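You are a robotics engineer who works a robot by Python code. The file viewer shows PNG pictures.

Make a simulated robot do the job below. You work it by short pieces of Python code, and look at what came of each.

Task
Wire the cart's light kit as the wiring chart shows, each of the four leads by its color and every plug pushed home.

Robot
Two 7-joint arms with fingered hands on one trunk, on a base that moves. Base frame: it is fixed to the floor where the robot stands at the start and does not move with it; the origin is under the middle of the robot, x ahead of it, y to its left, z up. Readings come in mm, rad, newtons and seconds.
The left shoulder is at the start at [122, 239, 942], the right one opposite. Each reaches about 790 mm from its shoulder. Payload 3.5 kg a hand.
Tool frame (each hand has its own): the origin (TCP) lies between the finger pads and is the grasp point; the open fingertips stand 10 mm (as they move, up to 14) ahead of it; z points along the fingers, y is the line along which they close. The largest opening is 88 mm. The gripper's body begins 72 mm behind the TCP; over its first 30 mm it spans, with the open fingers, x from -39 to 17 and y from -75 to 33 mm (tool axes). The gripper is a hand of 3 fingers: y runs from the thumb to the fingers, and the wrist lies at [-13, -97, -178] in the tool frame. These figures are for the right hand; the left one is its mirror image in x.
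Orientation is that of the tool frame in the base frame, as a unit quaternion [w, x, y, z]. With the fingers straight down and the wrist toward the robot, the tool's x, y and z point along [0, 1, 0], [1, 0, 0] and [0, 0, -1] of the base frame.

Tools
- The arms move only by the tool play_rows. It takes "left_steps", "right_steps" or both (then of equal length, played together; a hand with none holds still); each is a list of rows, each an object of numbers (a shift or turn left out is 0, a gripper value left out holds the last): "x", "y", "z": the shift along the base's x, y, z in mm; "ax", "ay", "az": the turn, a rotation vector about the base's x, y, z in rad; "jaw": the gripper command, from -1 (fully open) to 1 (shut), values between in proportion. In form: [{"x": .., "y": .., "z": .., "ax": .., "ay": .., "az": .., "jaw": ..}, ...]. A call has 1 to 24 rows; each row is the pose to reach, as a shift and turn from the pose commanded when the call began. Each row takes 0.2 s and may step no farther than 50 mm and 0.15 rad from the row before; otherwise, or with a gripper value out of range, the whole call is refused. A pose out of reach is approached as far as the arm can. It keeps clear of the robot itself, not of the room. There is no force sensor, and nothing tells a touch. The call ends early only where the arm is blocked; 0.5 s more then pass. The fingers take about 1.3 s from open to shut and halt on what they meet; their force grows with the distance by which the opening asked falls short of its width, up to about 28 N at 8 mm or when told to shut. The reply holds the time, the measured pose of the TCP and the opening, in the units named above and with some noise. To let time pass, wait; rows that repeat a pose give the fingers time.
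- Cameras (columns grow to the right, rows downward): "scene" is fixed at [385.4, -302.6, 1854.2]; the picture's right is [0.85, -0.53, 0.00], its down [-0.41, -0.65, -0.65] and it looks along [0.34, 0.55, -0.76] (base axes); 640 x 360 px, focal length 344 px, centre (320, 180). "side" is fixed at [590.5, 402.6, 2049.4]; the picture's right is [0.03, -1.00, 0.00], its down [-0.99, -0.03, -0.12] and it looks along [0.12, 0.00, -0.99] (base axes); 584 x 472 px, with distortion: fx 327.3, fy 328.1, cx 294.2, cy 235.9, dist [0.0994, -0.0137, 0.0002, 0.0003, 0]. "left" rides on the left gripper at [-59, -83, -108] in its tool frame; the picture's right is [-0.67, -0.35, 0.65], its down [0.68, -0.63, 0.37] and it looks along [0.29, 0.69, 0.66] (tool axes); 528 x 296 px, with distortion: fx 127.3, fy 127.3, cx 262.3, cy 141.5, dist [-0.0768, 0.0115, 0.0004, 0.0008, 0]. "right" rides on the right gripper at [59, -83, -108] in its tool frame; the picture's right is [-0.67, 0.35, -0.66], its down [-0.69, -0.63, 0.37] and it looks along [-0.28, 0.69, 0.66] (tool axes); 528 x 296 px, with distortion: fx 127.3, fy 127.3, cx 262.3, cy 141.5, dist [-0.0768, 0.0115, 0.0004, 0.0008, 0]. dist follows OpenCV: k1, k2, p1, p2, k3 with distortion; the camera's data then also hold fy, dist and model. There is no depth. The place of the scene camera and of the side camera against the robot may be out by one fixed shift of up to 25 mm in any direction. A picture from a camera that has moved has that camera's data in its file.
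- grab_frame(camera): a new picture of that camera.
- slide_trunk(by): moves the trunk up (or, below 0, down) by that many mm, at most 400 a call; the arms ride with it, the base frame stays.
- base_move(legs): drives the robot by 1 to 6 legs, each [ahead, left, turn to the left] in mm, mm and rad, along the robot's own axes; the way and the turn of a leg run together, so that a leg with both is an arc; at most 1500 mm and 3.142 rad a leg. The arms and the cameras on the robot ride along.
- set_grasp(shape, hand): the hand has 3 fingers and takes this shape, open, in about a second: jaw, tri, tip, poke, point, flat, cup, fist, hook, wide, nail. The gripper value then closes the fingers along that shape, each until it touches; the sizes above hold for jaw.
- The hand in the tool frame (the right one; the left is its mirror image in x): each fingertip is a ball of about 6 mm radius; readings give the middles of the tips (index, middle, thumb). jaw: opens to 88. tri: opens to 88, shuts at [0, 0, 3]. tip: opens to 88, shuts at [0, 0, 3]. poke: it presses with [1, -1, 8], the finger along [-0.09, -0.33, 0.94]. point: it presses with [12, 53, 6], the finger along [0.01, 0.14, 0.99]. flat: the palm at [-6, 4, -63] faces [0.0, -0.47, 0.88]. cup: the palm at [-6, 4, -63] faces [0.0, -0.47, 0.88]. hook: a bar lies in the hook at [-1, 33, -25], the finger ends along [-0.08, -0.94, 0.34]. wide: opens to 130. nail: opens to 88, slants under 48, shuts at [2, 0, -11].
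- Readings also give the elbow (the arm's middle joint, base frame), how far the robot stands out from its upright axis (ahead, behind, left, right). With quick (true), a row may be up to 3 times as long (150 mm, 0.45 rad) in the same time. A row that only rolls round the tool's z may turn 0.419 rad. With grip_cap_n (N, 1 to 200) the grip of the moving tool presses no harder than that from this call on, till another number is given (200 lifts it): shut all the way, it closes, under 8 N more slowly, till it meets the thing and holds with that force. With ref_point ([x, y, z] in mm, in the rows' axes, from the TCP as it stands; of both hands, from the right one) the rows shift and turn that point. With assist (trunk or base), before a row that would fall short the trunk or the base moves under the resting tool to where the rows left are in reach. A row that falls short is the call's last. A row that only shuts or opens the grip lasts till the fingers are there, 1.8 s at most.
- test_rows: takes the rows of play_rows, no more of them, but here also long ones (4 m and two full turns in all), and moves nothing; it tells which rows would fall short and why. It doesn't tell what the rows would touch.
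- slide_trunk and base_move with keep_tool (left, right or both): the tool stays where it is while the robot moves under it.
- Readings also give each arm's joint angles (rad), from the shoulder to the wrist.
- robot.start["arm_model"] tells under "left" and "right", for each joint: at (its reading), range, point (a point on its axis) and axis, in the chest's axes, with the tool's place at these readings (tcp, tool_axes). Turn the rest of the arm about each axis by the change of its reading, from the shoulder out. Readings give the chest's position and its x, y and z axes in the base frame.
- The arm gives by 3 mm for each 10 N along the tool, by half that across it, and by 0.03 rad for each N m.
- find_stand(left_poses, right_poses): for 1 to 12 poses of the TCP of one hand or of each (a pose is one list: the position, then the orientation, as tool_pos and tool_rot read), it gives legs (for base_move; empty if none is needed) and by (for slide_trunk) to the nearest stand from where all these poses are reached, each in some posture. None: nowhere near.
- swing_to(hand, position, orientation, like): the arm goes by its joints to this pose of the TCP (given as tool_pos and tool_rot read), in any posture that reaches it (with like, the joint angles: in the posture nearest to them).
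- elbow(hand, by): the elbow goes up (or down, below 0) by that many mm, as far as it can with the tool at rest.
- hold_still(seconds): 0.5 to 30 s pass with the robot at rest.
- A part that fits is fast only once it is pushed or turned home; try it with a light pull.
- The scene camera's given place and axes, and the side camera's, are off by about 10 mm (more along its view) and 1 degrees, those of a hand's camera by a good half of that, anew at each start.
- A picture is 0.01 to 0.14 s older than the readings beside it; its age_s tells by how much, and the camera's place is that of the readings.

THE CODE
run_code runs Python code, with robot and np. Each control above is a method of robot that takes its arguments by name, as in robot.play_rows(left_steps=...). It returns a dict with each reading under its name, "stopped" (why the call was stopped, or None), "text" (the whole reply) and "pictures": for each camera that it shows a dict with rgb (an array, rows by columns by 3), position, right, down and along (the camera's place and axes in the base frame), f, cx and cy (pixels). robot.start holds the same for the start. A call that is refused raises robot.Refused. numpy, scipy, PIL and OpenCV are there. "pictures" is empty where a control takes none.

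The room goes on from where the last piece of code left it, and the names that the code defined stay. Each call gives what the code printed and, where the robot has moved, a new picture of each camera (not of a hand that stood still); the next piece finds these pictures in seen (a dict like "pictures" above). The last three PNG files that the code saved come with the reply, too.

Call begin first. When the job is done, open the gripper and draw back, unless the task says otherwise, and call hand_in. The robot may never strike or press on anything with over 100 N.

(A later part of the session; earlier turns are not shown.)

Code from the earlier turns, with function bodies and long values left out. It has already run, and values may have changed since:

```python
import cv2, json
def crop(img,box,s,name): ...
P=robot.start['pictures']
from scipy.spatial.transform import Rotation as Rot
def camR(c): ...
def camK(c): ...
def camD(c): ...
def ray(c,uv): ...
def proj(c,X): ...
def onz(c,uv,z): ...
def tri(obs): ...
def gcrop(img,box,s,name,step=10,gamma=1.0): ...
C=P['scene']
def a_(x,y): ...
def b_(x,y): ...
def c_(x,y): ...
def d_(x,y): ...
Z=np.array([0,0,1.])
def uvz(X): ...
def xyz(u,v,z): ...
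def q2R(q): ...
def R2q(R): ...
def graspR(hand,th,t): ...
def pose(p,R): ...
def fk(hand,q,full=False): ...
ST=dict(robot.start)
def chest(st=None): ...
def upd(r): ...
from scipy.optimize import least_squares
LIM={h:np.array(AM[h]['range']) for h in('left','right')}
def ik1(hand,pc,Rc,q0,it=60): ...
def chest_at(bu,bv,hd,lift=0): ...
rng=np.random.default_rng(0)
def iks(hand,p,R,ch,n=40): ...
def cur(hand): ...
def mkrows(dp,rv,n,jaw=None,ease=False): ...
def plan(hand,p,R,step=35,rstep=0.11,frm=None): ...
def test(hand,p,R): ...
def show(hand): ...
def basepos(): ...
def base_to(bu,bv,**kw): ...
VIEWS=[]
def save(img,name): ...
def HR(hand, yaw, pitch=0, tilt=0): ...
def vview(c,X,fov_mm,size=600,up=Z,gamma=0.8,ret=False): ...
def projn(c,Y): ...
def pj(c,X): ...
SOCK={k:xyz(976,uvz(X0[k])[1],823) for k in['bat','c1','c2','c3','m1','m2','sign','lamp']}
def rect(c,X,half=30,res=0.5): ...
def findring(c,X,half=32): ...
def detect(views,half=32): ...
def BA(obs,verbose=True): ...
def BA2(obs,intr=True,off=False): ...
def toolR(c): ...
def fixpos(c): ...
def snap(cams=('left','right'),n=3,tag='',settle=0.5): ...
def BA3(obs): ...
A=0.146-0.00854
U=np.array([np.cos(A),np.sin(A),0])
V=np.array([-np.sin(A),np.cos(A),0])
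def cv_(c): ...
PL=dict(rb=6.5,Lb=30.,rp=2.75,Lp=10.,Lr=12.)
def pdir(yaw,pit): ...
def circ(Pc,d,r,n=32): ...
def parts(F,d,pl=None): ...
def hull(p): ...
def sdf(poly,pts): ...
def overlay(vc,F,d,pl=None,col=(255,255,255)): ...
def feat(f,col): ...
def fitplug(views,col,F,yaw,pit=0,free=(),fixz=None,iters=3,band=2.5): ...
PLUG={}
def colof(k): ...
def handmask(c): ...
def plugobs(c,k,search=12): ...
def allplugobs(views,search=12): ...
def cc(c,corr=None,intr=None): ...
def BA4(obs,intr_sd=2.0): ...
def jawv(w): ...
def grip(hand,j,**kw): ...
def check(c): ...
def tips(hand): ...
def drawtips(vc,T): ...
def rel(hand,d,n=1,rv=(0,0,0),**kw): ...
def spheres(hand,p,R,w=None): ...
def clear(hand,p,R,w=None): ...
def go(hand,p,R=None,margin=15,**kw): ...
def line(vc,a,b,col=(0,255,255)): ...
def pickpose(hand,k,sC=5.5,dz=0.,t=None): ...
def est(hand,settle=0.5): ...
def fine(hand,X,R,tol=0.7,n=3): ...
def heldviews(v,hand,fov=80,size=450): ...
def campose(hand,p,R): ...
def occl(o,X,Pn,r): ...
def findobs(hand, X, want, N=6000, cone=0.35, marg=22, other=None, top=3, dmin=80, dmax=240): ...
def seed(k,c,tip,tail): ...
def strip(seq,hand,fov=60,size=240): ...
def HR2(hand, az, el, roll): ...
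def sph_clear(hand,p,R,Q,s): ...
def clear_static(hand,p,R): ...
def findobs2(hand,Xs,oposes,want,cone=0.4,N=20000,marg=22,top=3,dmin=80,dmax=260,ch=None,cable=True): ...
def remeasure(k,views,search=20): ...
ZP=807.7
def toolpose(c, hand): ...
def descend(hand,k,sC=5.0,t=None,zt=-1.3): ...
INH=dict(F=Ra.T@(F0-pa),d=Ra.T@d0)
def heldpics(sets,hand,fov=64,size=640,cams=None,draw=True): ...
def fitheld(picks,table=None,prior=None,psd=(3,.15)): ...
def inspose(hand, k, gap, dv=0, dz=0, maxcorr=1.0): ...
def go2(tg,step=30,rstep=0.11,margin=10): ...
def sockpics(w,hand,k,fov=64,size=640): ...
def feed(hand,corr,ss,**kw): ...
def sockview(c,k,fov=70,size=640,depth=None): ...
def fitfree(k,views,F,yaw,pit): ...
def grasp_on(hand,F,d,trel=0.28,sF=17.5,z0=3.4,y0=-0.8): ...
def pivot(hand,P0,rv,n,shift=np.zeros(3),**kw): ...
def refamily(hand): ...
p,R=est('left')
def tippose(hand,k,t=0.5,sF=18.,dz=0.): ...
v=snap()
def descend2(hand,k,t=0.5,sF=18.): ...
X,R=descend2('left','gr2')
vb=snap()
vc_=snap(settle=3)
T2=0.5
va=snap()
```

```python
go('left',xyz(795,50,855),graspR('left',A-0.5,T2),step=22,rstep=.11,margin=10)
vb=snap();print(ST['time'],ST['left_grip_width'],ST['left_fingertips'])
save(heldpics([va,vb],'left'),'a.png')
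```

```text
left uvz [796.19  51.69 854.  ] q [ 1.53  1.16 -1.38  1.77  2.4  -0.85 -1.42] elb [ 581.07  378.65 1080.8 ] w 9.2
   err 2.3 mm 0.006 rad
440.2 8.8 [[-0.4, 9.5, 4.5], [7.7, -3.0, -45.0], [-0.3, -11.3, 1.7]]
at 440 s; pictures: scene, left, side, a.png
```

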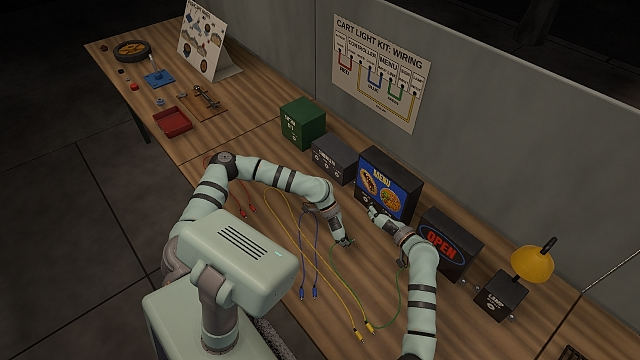

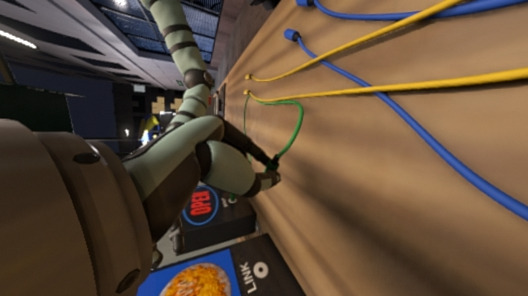

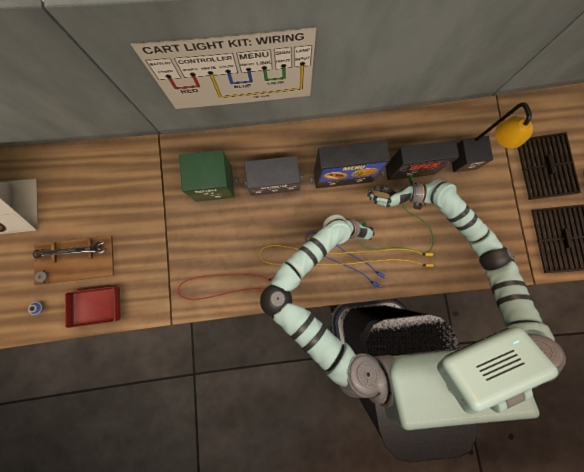

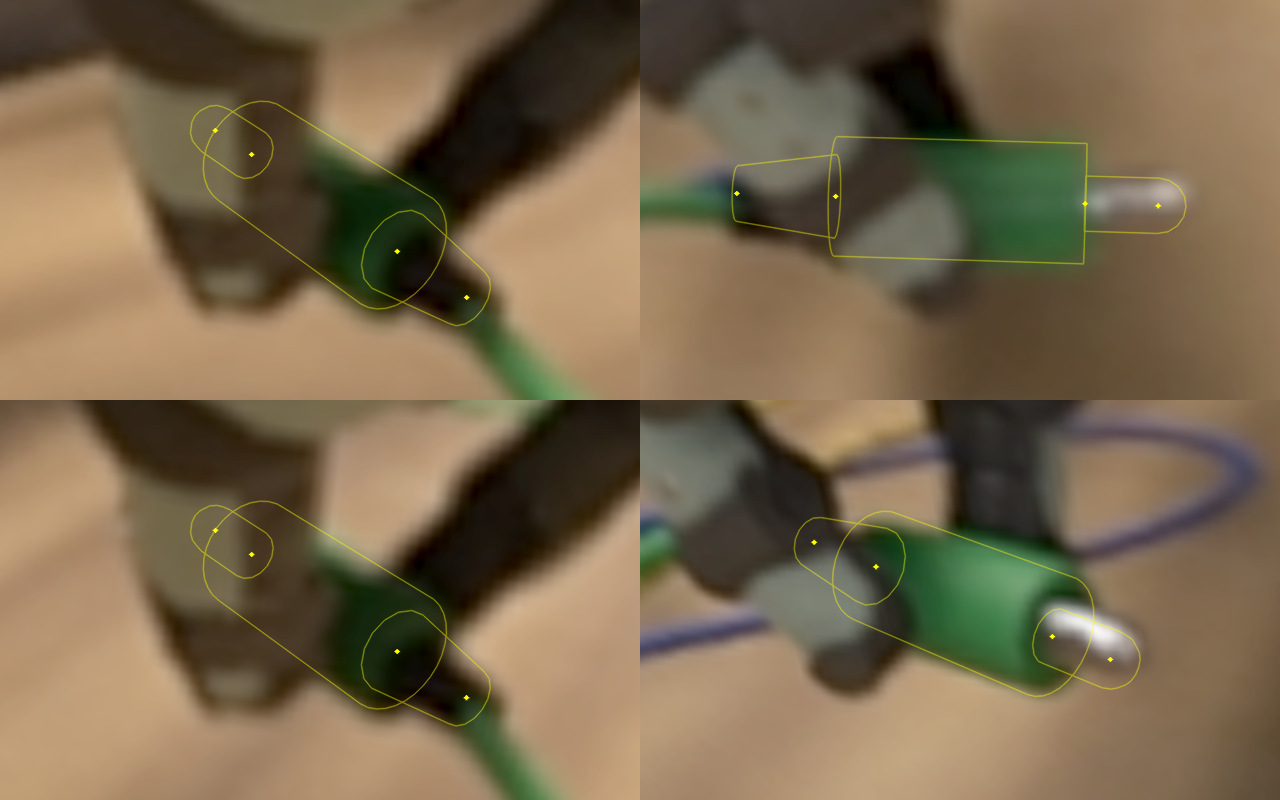

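```python
fitheld([((0,'left'),'end',(478,312),.8),((0,'left'),'rear',(398,257),.8),((0,'right'),'tip',(522,199),.5),((0,'right'),'root',(448,200),.6),((0,'right'),'end',(97,205),.8),
((1,'left'),'end',(480,308),.8),((1,'left'),'rear',(400,255),.8),((1,'right'),'tip',(472,243),.5),((1,'right'),'root',(416,222),.6)])
TILT=0.5
def approach(hand,k,gap=4):
    Xi,Ri=inspose(hand,k,22);go(hand,Xi,Ri,step=22,margin=5)
    Xi,Ri=inspose(hand,k,gap);t=robot.test_rows(**{hand+'_steps':mkrows(Xi+28*U-cur(hand)[0],np.zeros(3),4)})['text'];assert 'every row is in reach' in t,t
    p,R=est(hand);rel(hand,Xi-p,3,Rot.from_matrix(Ri@R.T).as_rotvec())
    w=snap();print(ST['time'],ST[hand+'_grip_width']);show(hand);return w
Xi,Ri=inspose('left','m2',25);print(uvz(Xi),Rot.from_matrix(Ri@graspR('left',A,TILT).T).as_rotvec())
go2({'left':(xyz(835,65,852),Ri),'right':(xyz(858,-45,950),HR2('right',1.6,0.25,-1.45))})
w=approach('left','m2');save(sockpics(w,'left','m2'),'a.png')
```

```text
F [14.94 -0.38 10.37] d [0.904, -0.031, 0.426] sd [0.35 0.57 0.28 0.02 0.02] res [-0.57 -0.69  0.42 -0.19 -0.64 -1.06 -0.38 -0.59 -0.03  0.6  -0.81 -0.21  0.17  0.06  0.19  0.77 -0.44  1.18  0.13 -0.03 -0.19 -0.4   0.21]
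[917.03  39.29 848.25] [-0.01  0.06 -0.03]
left uvz [833.95  62.62 854.4 ] q [ 1.74  1.16 -1.64  1.79  2.02 -0.54 -0.81] elb [ 588.65  364.88 1120.8 ] w 8.3
right uvz [859.42 -44.38 951.3 ] q [ 1.2   0.56 -0.5   1.28  2.53 -1.49 -2.12] elb [ 623.38 -379.5   940.5 ] w 26.9
left uvz [919.99  37.29 845.5 ] q [ 1.67  0.9  -1.51  1.33  2.25 -0.72 -1.03] elb [ 631.58  308.16 1084.  ] w 8.6
   err 3.4 mm 0.005 rad
445.5 6.5
left uvz [938.18  40.32 847.8 ] q [ 1.65  0.85 -1.46  1.21  2.3  -0.79 -1.09] elb [ 632.97  294.85 1076.  ] w 6.5
tip-socket [-3.96  1.47  0.1 ] dir [1. 0. 0.]
at 446 s; pictures: scene, right, left, side, a.png
```

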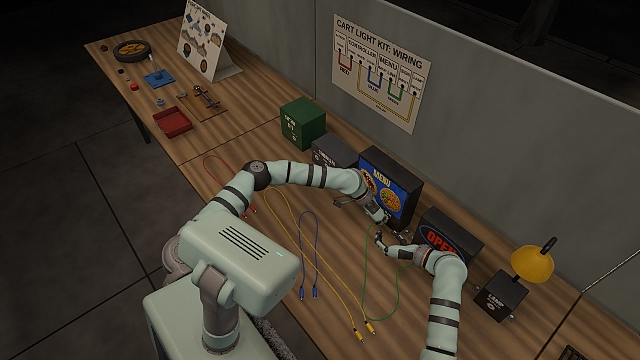

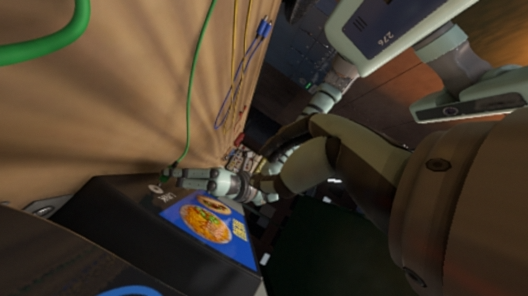

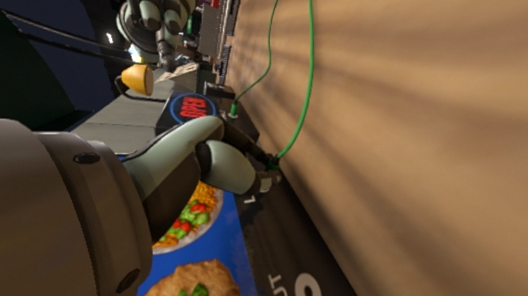

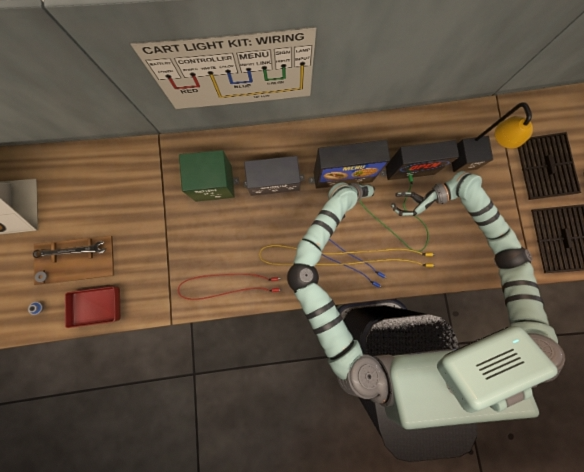

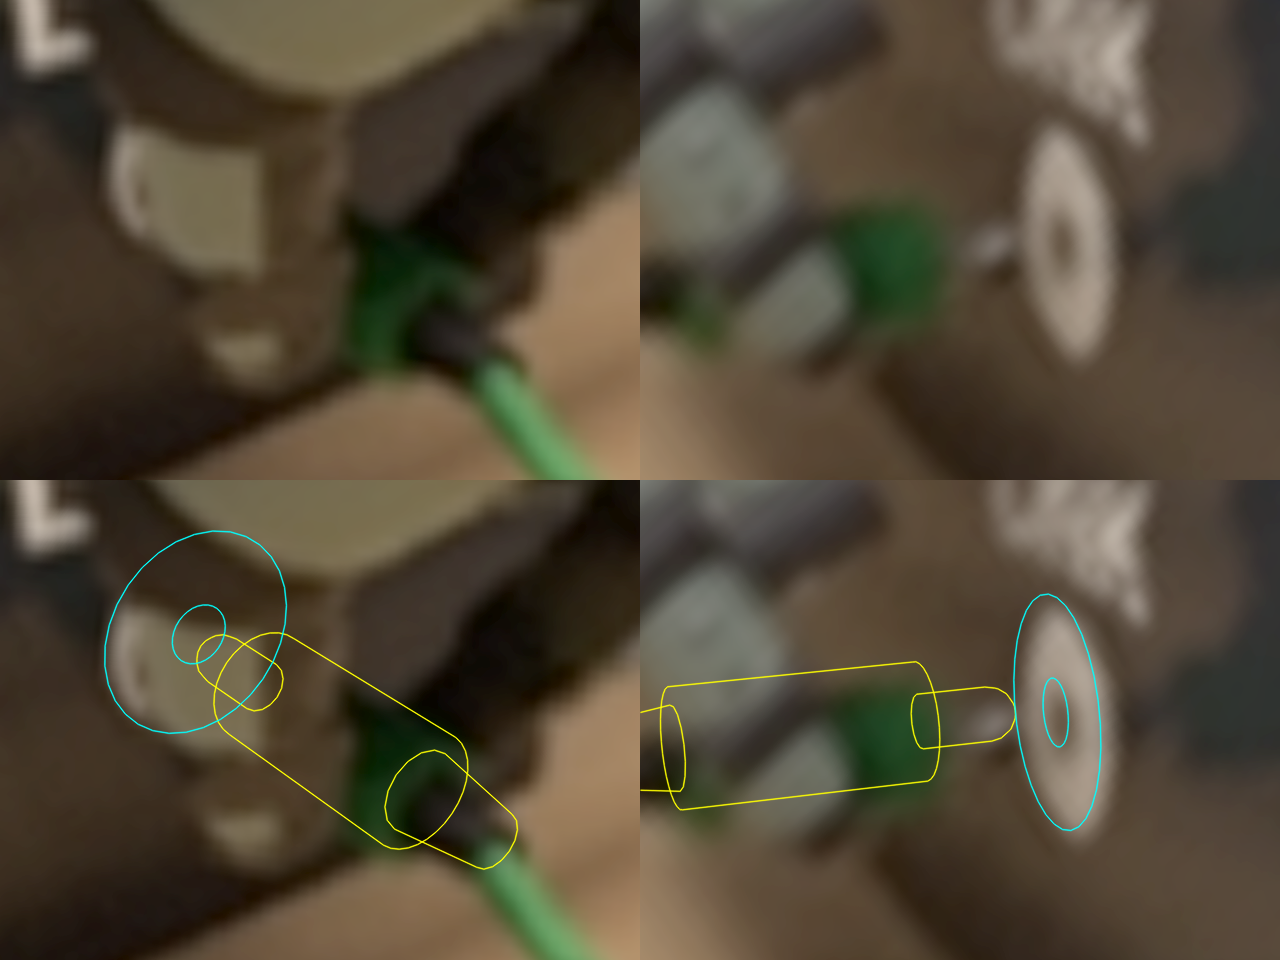

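```python
def pushview(c,k,size=480,fov=64):
    # like sockview, home pose drawn
    d=cv_(c);vc=vview(d,SOCK[k]-20*U-1*Z,fov,(size,size*5//8),ret=True,gamma=.6);base=vc['rgb'].copy();overlay(vc,SOCK[k],U,col=(255,255,0))
    cv2.polylines(vc['rgb'],[np.round(pj(vc,circ(SOCK[k],U,12))*16).astype(np.int32)],True,(0,255,255),1,cv2.LINE_AA,4)
    q=pj(vc,np.array([SOCK[k]-35*U,SOCK[k]-48*U]));cv2.line(vc['rgb'],tuple(np.round(q[0]*16).astype(int)),tuple(np.round(q[1]*16).astype(int)),(255,0,255),1,cv2.LINE_AA,4)
    return cv2.addWeighted(base,.45,vc['rgb'],.55,0)
WS=[];CUM=[0.]
def push(hand,k,corr,ss,cap=None):
    rows=[dict(zip('xyz',map(float,corr+U*s)),jaw=1.0) for s in ss];r=upd(robot.play_rows(**{hand+'_steps':rows},**({'grip_cap_n':cap} if cap else {})))
    if 'short' in r['text'] or 'block' in r['text']: print(r['text'])
    CUM[0]+=ss[-1];w=snap();WS.append(w);p,R=toolpose(w,hand);ft=ST[hand+'_fingertips']
    print('t',ST['time'],'cum',CUM[0],'tip',uvz(p+R@(INH['F']+10*INH['d'])-SOCK[k]),'w',ST[hand+'_grip_width'],ft[0],ft[2],'chest',round(uvz(ST['chest position'])[0]-basepos()[0],1))
def pushpics(k,n=3,size=560): save(np.vstack([np.hstack([pushview(w[h],k,size) for h in w]) for w in WS[-n:]]),'a.png')
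push('left','m2',-0.8*V+0.3*Z,(0,2,4,6))
push('left','m2',0*V,(0,0,2,4,6),cap=15)
pushpics('m2',2,640)
```

```text
t 447.1 cum 6.0 tip [ 2.46  0.31 -1.12] w 6.5 [-1.1, 10.0, 3.8] [-0.9, -10.7, 2.5] chest 43.7
t 449.1 cum 12.0 tip [ 6.71 -0.32  0.42] w 7.8 [0.1, 8.6, 2.8] [-2.0, -10.6, 1.2] chest 43.1
at 449 s; pictures: scene, left, side, a.png
```

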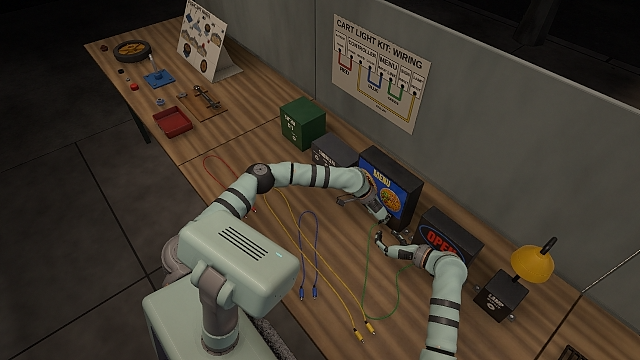

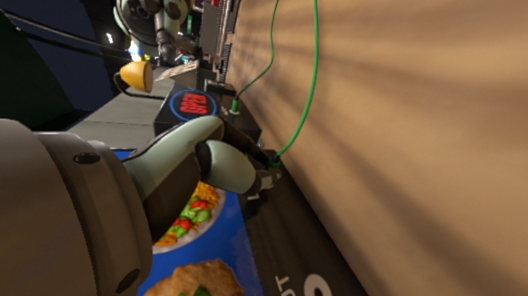

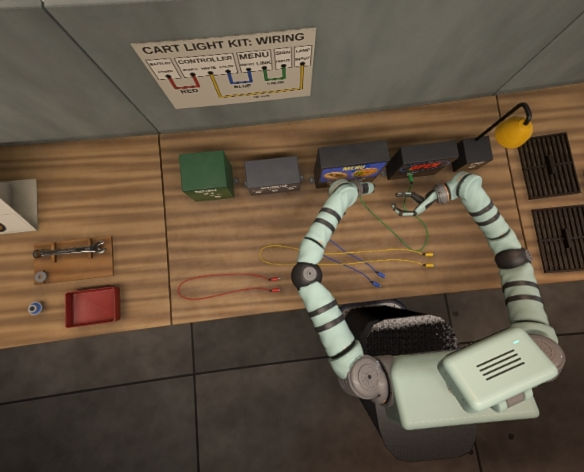

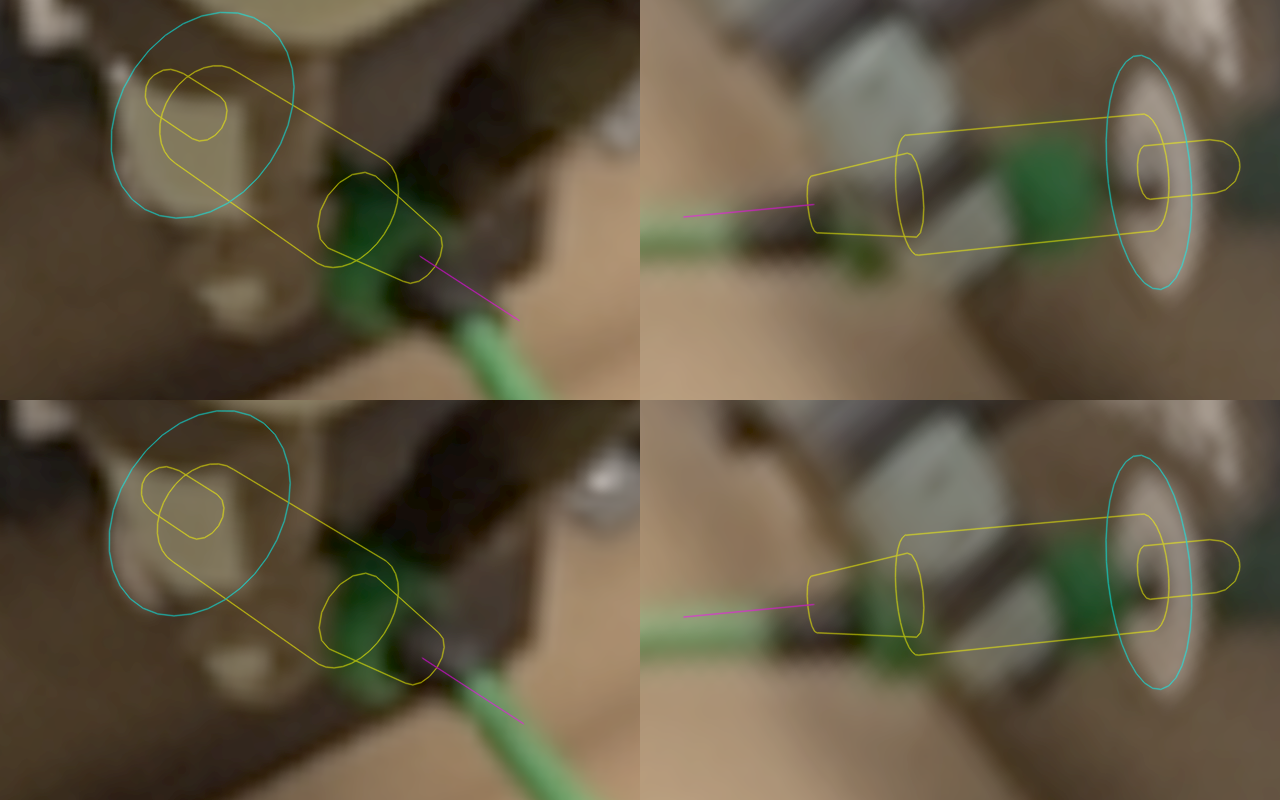

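```python
push('left','m2',1.4*V+1.0*Z,(0,1,2.5,4),cap=22)
push('left','m2',0.5*V,(2,4))
pushpics('m2',2,640)
```

```text
t 450.7 cum 16.0 tip [ 8.52 -0.66  2.44] w 6.6 [-1.4, 9.8, 2.1] [-2.2, -8.9, 1.6] chest 41.4
t 451.9 cum 20.0 tip [13.62  0.45  1.43] w 6.5 [-1.4, 9.8, 2.1] [-2.2, -8.9, 1.6] chest 41.1
at 452 s; pictures: scene, left, side, a.png
```

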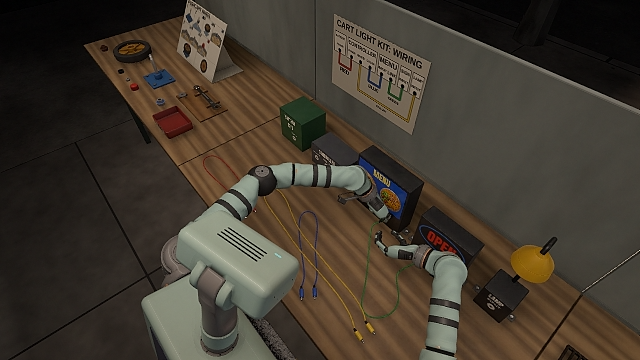

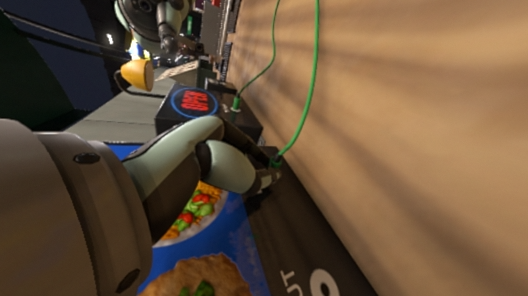

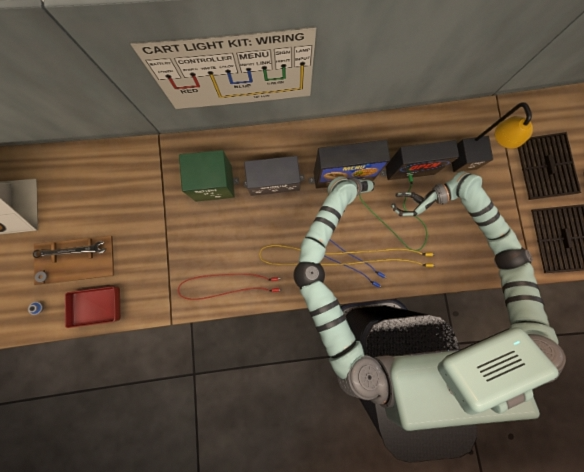

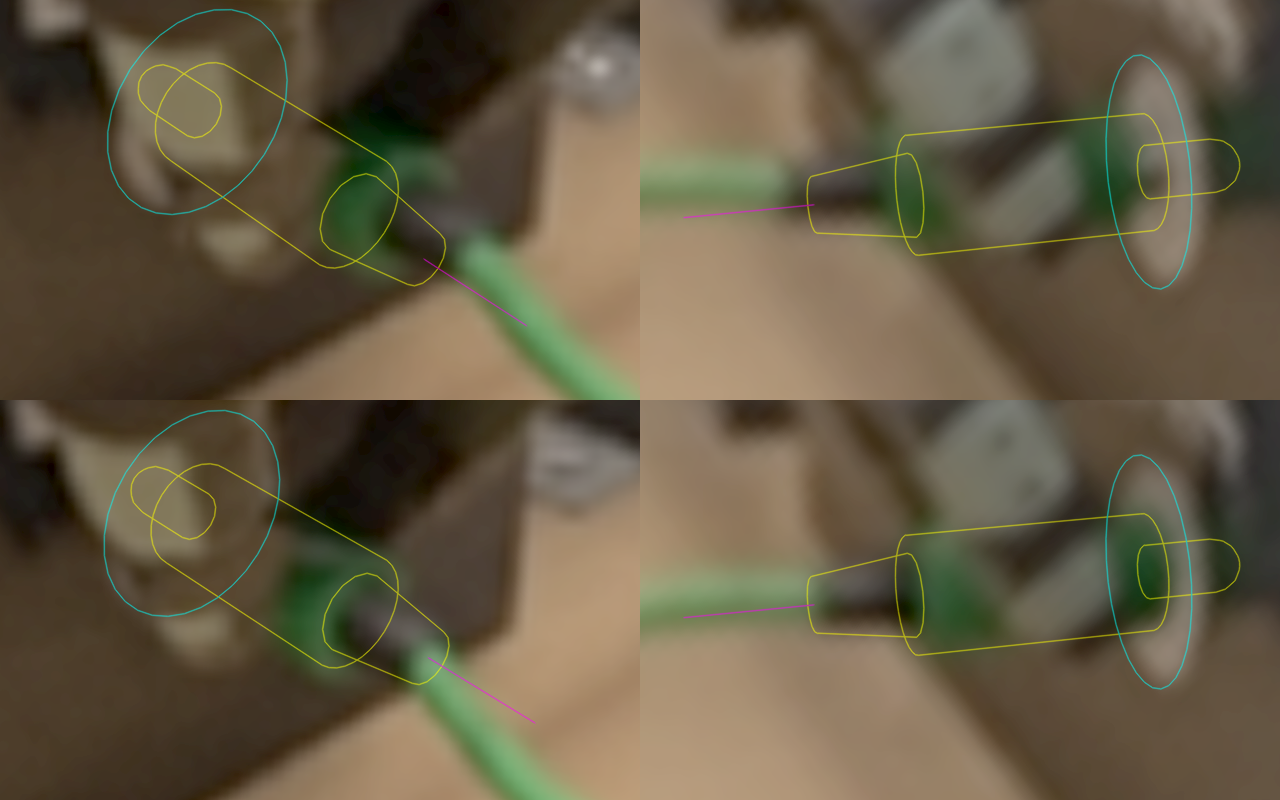

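```python
push('left','m2',-1.5*Z,(0,1,2))
def release(hand,back=7):
    rel(hand,-back*U,3);grip(hand,jawv(24));p,R=est(hand);rel(hand,-R[:,2]*35-10*U+15*Z,3)
release('left');pushpics('m2',1,640)
go('left',xyz(830,170,930),HR('left',1.0,0.0,0.3))
def inspect(hand,k,name='b.png',pose=True,el=0.6,du=877,dv=36,z=880):
    s=1 if hand=='right' else -1
    if pose: go(hand,xyz(du,uvz(SOCK[k])[1]+s*dv,z),HR2(hand,1.72,el,-1.55))
    w=snap((hand,),n=5);c=w[hand];print('cam',uvz(c['position']-SOCK[k]))
    save(np.hstack([sockview(c,k,size=640,fov=56),sockview(c,k,size=640,fov=56,depth=10)]),name);return c
INSP={'sign':w['right'] if False else None}
INSP['m2']=inspect('right','m2')
```

```text
t 453.3 cum 22.0 tip [13.9   0.64  1.93] w 6.5 [-1.4, 9.8, 2.1] [-2.2, -8.9, 1.6] chest 41.3
left w 24.6 [[-0.5, 18.1, 3.1], [8.6, -3.2, -42.6], [-0.1, -17.7, 3.4]]
left uvz [832.93 169.87 929.2 ] q [ 2.07  1.42 -1.89  1.91  1.85 -0.64 -0.05] elb [ 529.84  401.69 1189.6 ] w 24.2
   err 3.0 mm 0.007 rad
right uvz [878.23  74.76 879.2 ] q [ 1.55  0.16 -0.68  0.59  2.34 -1.65 -2.3 ] elb [ 655.65 -230.11 1004.8 ] w 26.9
   err 1.5 mm 0.002 rad
cam [ -48.56 -104.13   61.54]
at 462 s; pictures: scene, right, left, side, a.png, b.png
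```

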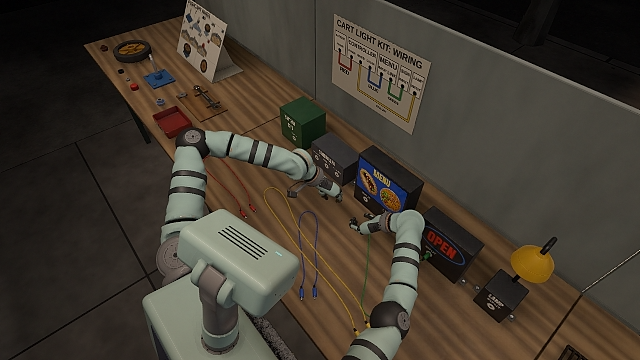

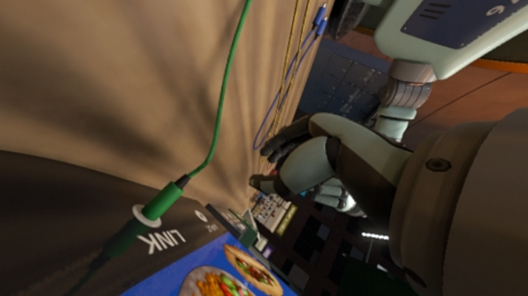

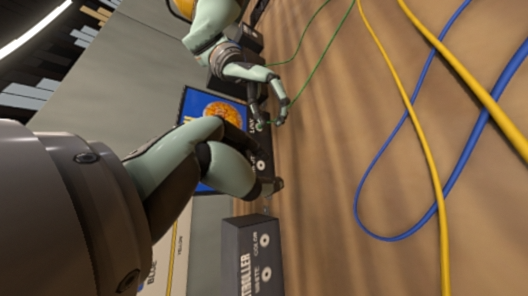

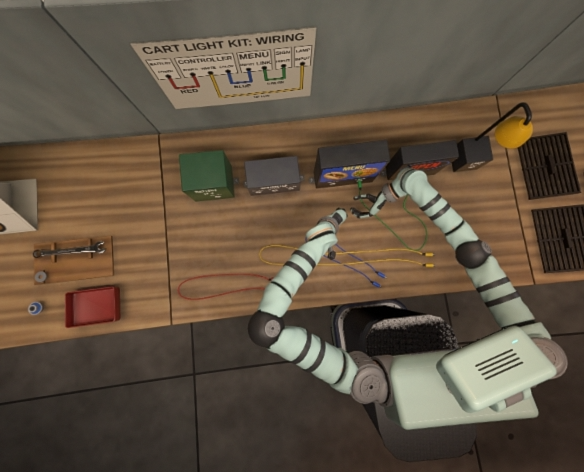

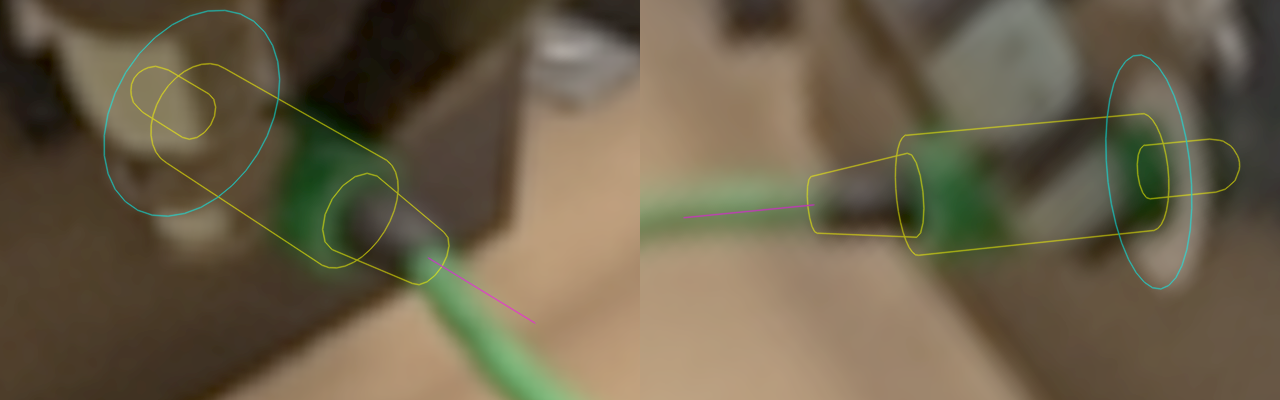

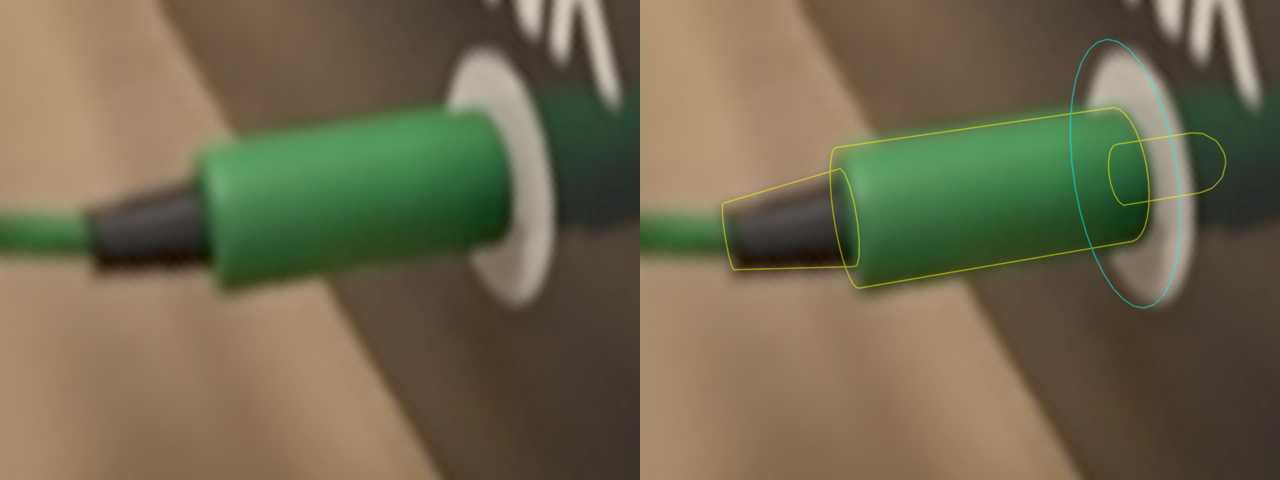

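```python
from scipy.ndimage import map_coordinates
def ringfit(c,k):
    # image shift of the ring from its visible outer edge
    d=cv_(c);g=c['f32'].min(2);pts=[];p0=pj(d,SOCK[k]);hs=[hull(pj(d,P_)) for P_ in parts(SOCK[k]-1*U,U,dict(PL,rb=7.8))]
    for a in np.linspace(0,2*np.pi,72,endpoint=False):
        e=np.cos(a)*V+np.sin(a)*Z;rr=np.arange(8.0,16.01,.1);q=pj(d,SOCK[k]+rr[:,None]*e);q12=pj(d,SOCK[k]+12*e)
        t=pj(d,SOCK[k]+12*(np.cos(a+.02)*V+np.sin(a+.02)*Z))-q12;n=np.array([t[1],-t[0]]);n/=np.linalg.norm(n);n*=np.sign(n@(q12-p0))
        ss=np.arange(-4.5,4.51,.1);q=q12+ss[:,None]*n
        if min(sdf(h,q[15:]).min() for h in hs)<0: continue
        pr=map_coordinates(g,[q[:,1],q[:,0]],order=3,prefilter=False,mode='nearest');gr=np.gradient(pr);i=np.argmin(gr[8:-8])+8;w_=np.clip(-gr[i-8:i+9]+gr[i]*.5,0,None)
        if gr[i]<-0.5: pts.append((n,(ss[i-8:i+9]*w_).sum()/w_.sum()))
    N=np.array([np.r_[n,1] for n,s in pts]);b=np.array([s for n,s in pts]);x=least_squares(lambda x:np.r_[N@x-b,x[2]*1.0],np.zeros(3),loss='soft_l1',f_scale=.15).x
    return x[:2],len(pts),x[2]
def gapof(c,k,col):
    sh,n,dr=ringfit(c,k);d=cv_(c);s=np.arange(-45,6,.05);q=pj(d,SOCK[k]+s[:,None]*U)+sh
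    f=np.stack([map_coordinates(c['f32'][...,j],[q[:,1],q[:,0]],order=3,prefilter=False,mode='nearest') for j in range(3)],-1);g=np.gradient(f.max(1));gm=np.gradient(f.min(1))
    def edge(g,a,b):
        m=np.where((s>a)&(s<b))[0];i=m[np.argmax(g[m])];w_=np.clip(g[i-20:i+21]-g[i]*.5,0,None);return (s[i-20:i+21]*w_).sum()/w_.sum()
    o=np.array([edge(-g,-41,-31),edge(g,-30,-20),edge(gm,-3,4.9)]);print(k,'ring shift',sh,n,round(dr,2),'edges',o,'cam',uvz(d['position']-SOCK[k]));return o
INSP['sign']=[c for c in VIEWS if c['cam']=='right' and np.linalg.norm(c['position']-SOCK['sign'])<140][-1]
gapof(INSP['sign'],'sign','gr');gapof(INSP['m2'],'m2','gr')
go('right',xyz(858,-55,950),HR2('right',1.6,0.25,-1.45))
X,R=grasp_on('left',SOCK['m2']-0.8*U,U,trel=0.55,sF=19.0,z0=2.5,y0=-0.5)
go('left',X+22*Z-5*U,R,margin=3);fine('left',X+22*Z-5*U,R,n=1)
p,R1=est('left',0);rel('left',X-p,3);p0,R1=fine('left',X,R,tol=0.7,n=2)
WS.append(snap(settle=0));CUM[0]=0
grip('left',1.0,grip_cap_n=25)
push('left','m2',-1.0*Z+1.0*V,(3,6));push('left','m2',-1.0*Z+0.5*V,(2,4))
rel('left',-4*U+0.8*Z,2);grip('left',jawv(24));WS.append(snap())
pushpics('m2',4,480)
p,R=est('left');rel('left',-R[:,2]*35-10*U+15*Z,3);go('left',xyz(830,170,930),HR('left',1.0,0.0,0.3))
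INSP['m2b']=inspect('right','m2');gapof(INSP['m2b'],'m2','gr')
```

```text
code80:8: RuntimeWarning: invalid value encountered in divide
  t=pj(d,SOCK[k]+12*(np.cos(a+.02)*V+np.sin(a+.02)*Z))-q12;n=np.array([t[1],-t[0]]);n/=np.linalg.norm(n);n*=np.sign(n@(q12-p0))
Traceback (most recent call last):
  File "code80", line 22, in <module>
    gapof(INSP['sign'],'sign','gr');gapof(INSP['m2'],'m2','gr')
    ~~~~~^^^^^^^^^^^^^^^^^^^^^^^^^^
  File "code80", line 16, in gapof
    sh,n,dr=ringfit(c,k);d=cv_(c);s=np.arange(-45,6,.05);q=pj(d,SOCK[k]+s[:,None]*U)+sh
            ~~~~~~~^^^^^
  File "code80", line 13, in ringfit
    N=np.array([np.r_[n,1] for n,s in pts]);b=np.array([s for n,s in pts]);x=least_squares(lambda x:np.r_[N@x-b,x[2]*1.0],np.zeros(3),loss='soft_l1',f_scale=.15).x
                                                                             ~~~~~~~~~~~~~^^^^^^^^^^^^^^^^^^^^^^^^^^^^^^^^^^^^^^^^^^^^^^^^^^^^^^^^^^^^^^^^^^^^^^^
  File "code80", line 13, in <lambda>
    N=np.array([np.r_[n,1] for n,s in pts]);b=np.array([s for n,s in pts]);x=least_squares(lambda x:np.r_[N@x-b,x[2]*1.0],np.zeros(3),loss='soft_l1',f_scale=.15).x
                                                                                                          ~^~
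ValueError: matmul: Input operand 1 has a mismatch in its core dimension 0, with gufunc signature (n?,k),(k,m?)->(n?,m?) (size 3 is different from 0)
at 462 s; pictures: none, as the robot has not moved
```

```python
INSP['sign']=min([c for c in VIEWS if c['cam']=='right'],key=lambda c:np.linalg.norm(uvz(c['position']-SOCK['sign'])-[-49.75,-102.58,63.88]))
gapof(INSP['sign'],'sign','gr');gapof(INSP['m2'],'m2','gr')
go('right',xyz(858,-55,950),HR2('right',1.6,0.25,-1.45))
X,R=grasp_on('left',SOCK['m2']-0.8*U,U,trel=0.55,sF=19.0,z0=2.5,y0=-0.5)
go('left',X+22*Z-5*U,R,margin=3);fine('left',X+22*Z-5*U,R,n=1)
p,R1=est('left',0);rel('left',X-p,3);p0,R1=fine('left',X,R,tol=0.7,n=2)
WS.append(snap(settle=0));CUM[0]=0
grip('left',1.0,grip_cap_n=25)
push('left','m2',-1.0*Z+1.0*V,(3,6));push('left','m2',-1.0*Z+0.5*V,(2,4))
rel('left',-4*U+0.8*Z,2);grip('left',jawv(24));WS.append(snap())
pushpics('m2',4,480)
p,R=est('left');rel('left',-R[:,2]*35-10*U+15*Z,3);go('left',xyz(830,170,930),HR('left',1.0,0.0,0.3))
INSP['m2b']=inspect('right','m2');gapof(INSP['m2b'],'m2','gr')
```

```text
sign ring shift [-0.86  1.34] 46 -0.73 edges [-36.59 -25.45   2.37] cam [-48.61 -98.9   61.34]
m2 ring shift [-2.27  1.12] 47 -0.8 edges [-36.82 -26.22   1.81] cam [ -47.4  -100.44   59.02]
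right uvz [856.06 -54.82 950.2 ] q [ 1.17  0.56 -0.47  1.29  2.52 -1.52 -2.1 ] elb [ 621.92 -384.95  939.4 ] w 26.9
   err 2.0 mm 0.003 rad
left uvz [942.37  37.83 871.2 ] q [ 1.71  0.91 -1.53  1.33  2.17 -0.64 -1.02] elb [ 633.84  306.94 1095.9 ] w 24.2
   err 3.4 mm 0.003 rad
fine 1 [1.52 0.32 1.09] [-3.88  3.54 -2.54]
fine 2 [0.44 0.93 0.88] [ 1.05 -0.81  4.2 ]
left w 10.0 [[-0.9, 8.5, 1.9], [6.5, -3.1, -42.5], [0.5, -10.3, 2.0]]
t 473.4 cum 6 tip [12.02  0.58  1.44] w 8.6 [-0.9, 7.6, 2.8] [-0.5, -11.4, 1.9] chest 42.6
t 474.6 cum 10 tip [12.74  0.91  1.04] w 8.7 [-0.9, 7.6, 2.8] [-3.1, -11.2, 1.5] chest 40.9
left w 28.2 [[0.2, 19.8, 2.6], [7.2, -2.8, -42.3], [0.2, -19.1, 2.0]]
left uvz [831.68 171.76 932.3 ] q [ 2.06  1.44 -1.86  1.91  1.85 -0.67 -0.04] elb [ 523.16  406.65 1186.6 ] w 28.2
   err 3.3 mm 0.006 rad
right uvz [878.34  74.85 879.4 ] q [ 1.55  0.17 -0.67  0.61  2.33 -1.65 -2.3 ] elb [ 653.76 -234.29 1003.7 ] w 26.9
   err 1.5 mm 0.004 rad
cam [ -49.03 -104.68   60.79]
m2 ring shift [-1.85  1.47] 47 -0.83 edges [-36.72 -26.03   1.92] cam [ -47.87 -100.99   58.28]
at 483 s; pictures: scene, left, side, a.png, b.png
```

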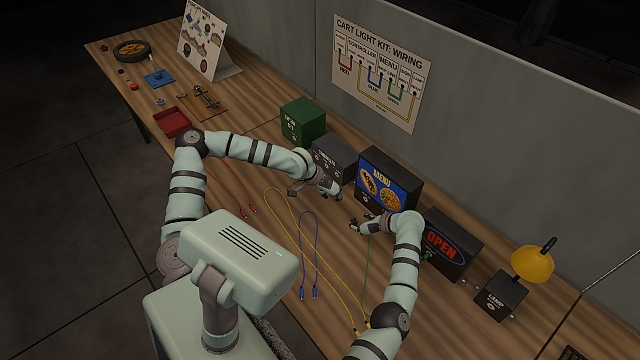

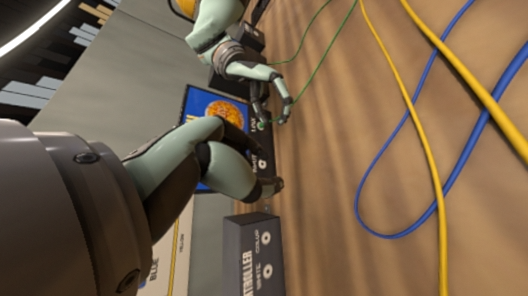

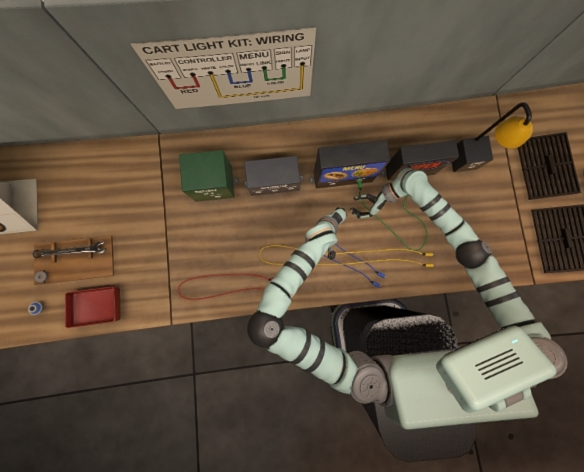

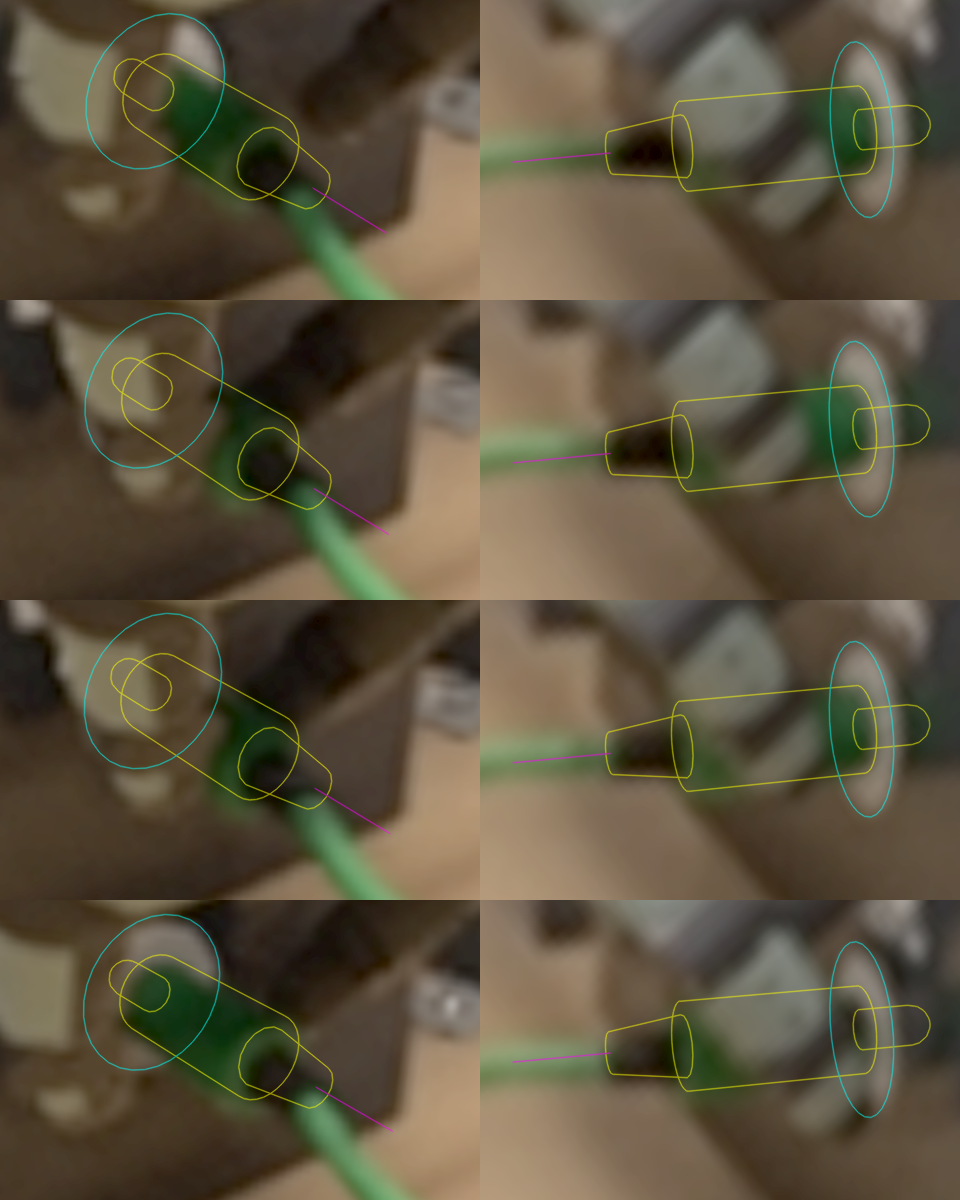

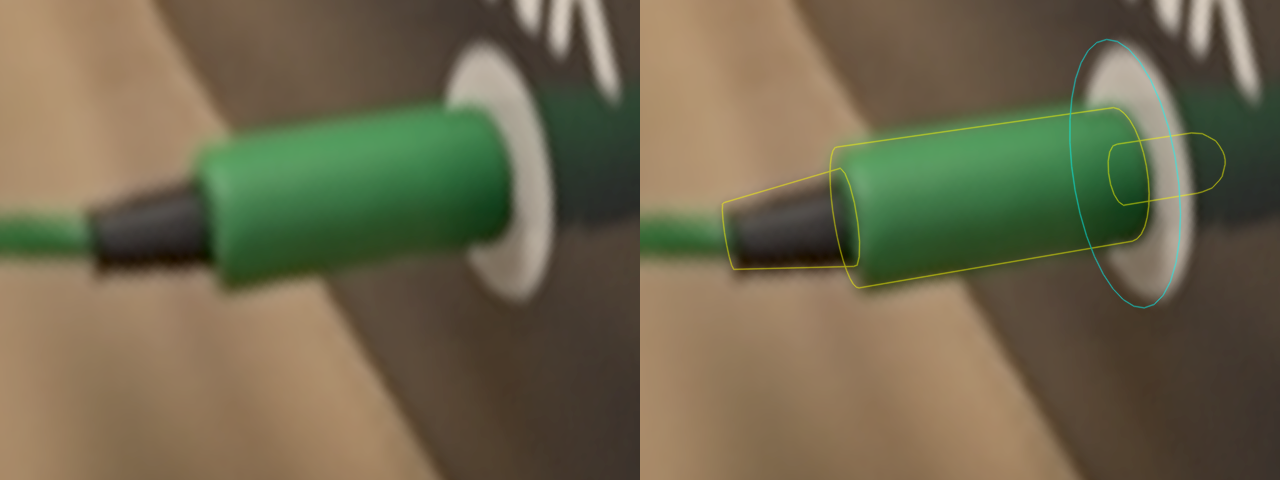

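```python
go('right',xyz(800,-120,970),HR2('right',1.4,0.6,-1.0))
go('right',xyz(740,-220,1020),HR('right',0.9,0.1,0.3))
go('left',xyz(740,130,1020),HR('left',1.0,0.1,0.3))
print('foot',uvz(onz(C,(236,260),0)),uvz(onz(P['left'],(415,99),0)),uvz(onz(P['right'],(76,116),0)))
print('edge',[uvz(onz(cv_(VIEWS[39]),uv,802)) for uv in[(60,100),(100,50),(130,15)]])
def famIK(hand,p,R,ch,n=14):
    cp,cR=ch;pc=cR.T@(p-cp);Rc=cR.T@R;best=None
    for i in range(n):
        q0=np.array([1.7,0.9,-1.4,1.8,1.7,-1.5,1.5])+rng.normal(size=7)*[.4,.3,.4,.2,.3,.5,.8]
        q,ok=ik1(hand,pc,Rc,np.clip(q0,*LIM[hand].T))
        if ok and q[5]<0 and q[4]>0:
            m=min((q-LIM[hand][:,0]).min(),(LIM[hand][:,1]-q).min());el=uvz(cR@fk(hand,q,True)[2][3]+cp)
            if el[2]>950 and (best is None or m>best[0]): best=(round(m,2),q,el)
    return best
for k,bvs in(('red1',(520,640)),('red2',(490,640)),('ye1',(-60,100)),('bl1',(120,250)),('bl2',(200,360))):
    X,R=tippose('right',k)
    for bv in bvs:
        for bu in(130,190,260): print(k,bu,bv,famIK('right',X,R,chest_at(bu,bv,0,100)))
```

```text
right uvz [ 796.64 -118.78  970.  ] q [ 1.21  0.99 -0.64  1.8   2.32 -1.21 -1.26] elb [ 593.27 -487.69 1005.4 ] w 26.9
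   err 3.6 mm 0.009 rad
right uvz [ 742.57 -221.34 1019.8 ] q [ 1.57  1.48 -0.88  2.31  1.75 -1.3   0.74] elb [ 524.09 -544.05 1136.7 ] w 26.9
   err 2.9 mm 0.005 rad
left uvz [ 739.12  130.96 1022.2 ] q [ 2.33  1.64 -1.83  2.27  1.83 -0.83  0.31] elb [ 462.87  428.42 1211.2 ] w 28.2
   err 2.6 mm 0.005 rad
foot [574.   697.79   0.  ] [ 597.23 -482.87    0.  ] [604.95 706.96   0.  ]
edge [array([ 530.72, -199.89,  802.  ]), array([ 529.5 , -123.93,  802.  ]), array([529.35, -39.56, 802.  ])]
red1 130 520 (np.float64(0.58), array([ 1.9 ,  0.7 , -1.82,  1.93,  1.57, -1.92,  2.24]), array([ 530.04,  224.62, 1114.57]))
red1 190 520 (np.float64(0.38), array([ 2.1 ,  0.62, -2.03,  2.13,  1.64, -1.83,  2.48]), array([ 584.92,  261.07, 1163.36]))
red1 260 520 (np.float64(0.19), array([ 2.32,  0.42, -2.17,  2.33,  1.69, -1.67,  2.75]), array([ 635.2 ,  332.44, 1208.86]))
red1 130 640 (np.float64(0.4), array([ 1.17,  1.02, -1.06,  2.11,  1.31, -2.24,  1.86]), array([448.57, 205.61, 981.33]))
red1 190 640 (np.float64(0.18), array([ 2.03,  1.04, -2.14,  2.33,  1.32, -1.76,  2.31]), array([ 545.11,  257.03, 1161.39]))
red1 260 640 None
red2 130 490 (np.float64(0.52), array([ 2.05,  0.56, -1.94,  2.  ,  1.68, -1.88,  2.41]), array([ 530.61,  244.6 , 1145.17]))
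red2 190 490 (np.float64(0.35), array([ 2.29,  0.4 , -2.12,  2.17,  1.73, -1.66,  2.61]), array([ 568.51,  306.96, 1199.85]))
red2 260 490 (np.float64(0.19), array([ 2.78, -0.04, -2.29,  2.32,  1.73, -1.02,  2.74]), array([ 521.18,  449.55, 1258.49]))
red2 130 640 (np.float64(0.25), array([ 1.86,  1.1 , -1.93,  2.26,  1.34, -1.85,  2.19]), array([ 479.68,  233.89, 1127.4 ]))
red2 190 640 (np.float64(0.05), array([ 1.97,  1.06, -2.1 ,  2.47,  1.37, -1.93,  2.46]), array([ 544.  ,  248.51, 1148.42]))
red2 260 640 None
ye1 130 -60 (np.float64(0.76), array([ 1.82,  0.65, -1.7 ,  1.75,  1.63, -2.03,  2.22]), array([ 534.28, -346.32, 1087.99]))
ye1 190 -60 (np.float64(0.54), array([ 1.95,  0.64, -1.85,  1.98,  1.73, -2.02,  2.46]), array([ 592.55, -334.14, 1122.28]))
ye1 260 -60 (np.float64(0.33), array([ 2.36,  0.39, -2.22,  2.18,  1.77, -1.55,  2.64]), array([ 629.  , -235.04, 1216.67]))
ye1 130 100 (np.float64(0.53), array([ 1.93,  1.07, -2.01,  1.98,  1.33, -1.61,  1.99]), array([ 483.18, -295.96, 1141.18]))
ye1 190 100 (np.float64(0.3), array([ 2.1 ,  1.06, -2.24,  2.21,  1.32, -1.61,  2.23]), array([ 538.11, -285.7 , 1175.53]))
ye1 260 100 (np.float64(0.04), array([ 1.82,  1.21, -1.95,  2.47,  1.41, -2.05,  2.44]), array([ 588.77, -333.56, 1123.23]))
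bl1 130 120 (np.float64(0.41), array([ 2.2 ,  0.41, -2.16,  1.67,  2.17, -1.76,  2.56]), array([ 520.04,  -71.58, 1173.21]))
bl1 190 120 (np.float64(0.19), array([ 2.18,  0.45, -2.07,  1.89,  2.2 , -1.87,  2.81]), array([ 581.29,  -82.71, 1173.63]))
bl1 260 120 (np.float64(0.02), array([ 2.29,  0.36, -2.1 ,  2.1 ,  2.24, -1.74,  2.98]), array([ 636.84,  -49.59, 1197.32]))
bl1 130 250 (np.float64(0.37), array([ 1.87,  0.92, -1.87,  1.93,  1.9 , -2.12,  2.63]), array([ 507.51, -110.49, 1120.38]))
bl1 190 250 (np.float64(0.28), array([ 2.21,  0.79, -2.29,  2.15,  1.88, -1.72,  2.72]), array([ 564.43,  -55.34, 1196.99]))
bl1 260 250 (np.float64(0.04), array([ 2.29,  0.71, -2.36,  2.39,  1.87, -1.66,  2.96]), array([ 632.88,  -27.59, 1213.35]))
bl2 130 200 (np.float64(0.31), array([ 2.17,  0.61, -2.14,  1.93,  2.05, -1.81,  2.69]), array([ 520.68,  -52.05, 1178.14]))
bl2 190 200 (np.float64(0.04), array([ 2.12,  0.64, -2.06,  2.14,  2.11, -1.96,  2.96]), array([ 582.96,  -62.68, 1168.59]))
bl2 260 200 (np.float64(0.0), array([ 2.42,  0.36, -2.27,  2.33,  2.07, -1.48,  3.  ]), array([ 619.8 ,   34.58, 1229.5 ]))
bl2 130 360 (np.float64(0.39), array([ 1.95,  1.18, -2.08,  2.13,  1.68, -1.92,  2.5 ]), array([ 462.17,  -61.33, 1148.69]))
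bl2 190 360 (np.float64(0.16), array([ 1.94,  1.25, -2.09,  2.35,  1.7 , -2.05,  2.72]), array([ 508.12,  -77.59, 1147.25]))
bl2 260 360 None
at 490 s; pictures: scene, right, left, side
```

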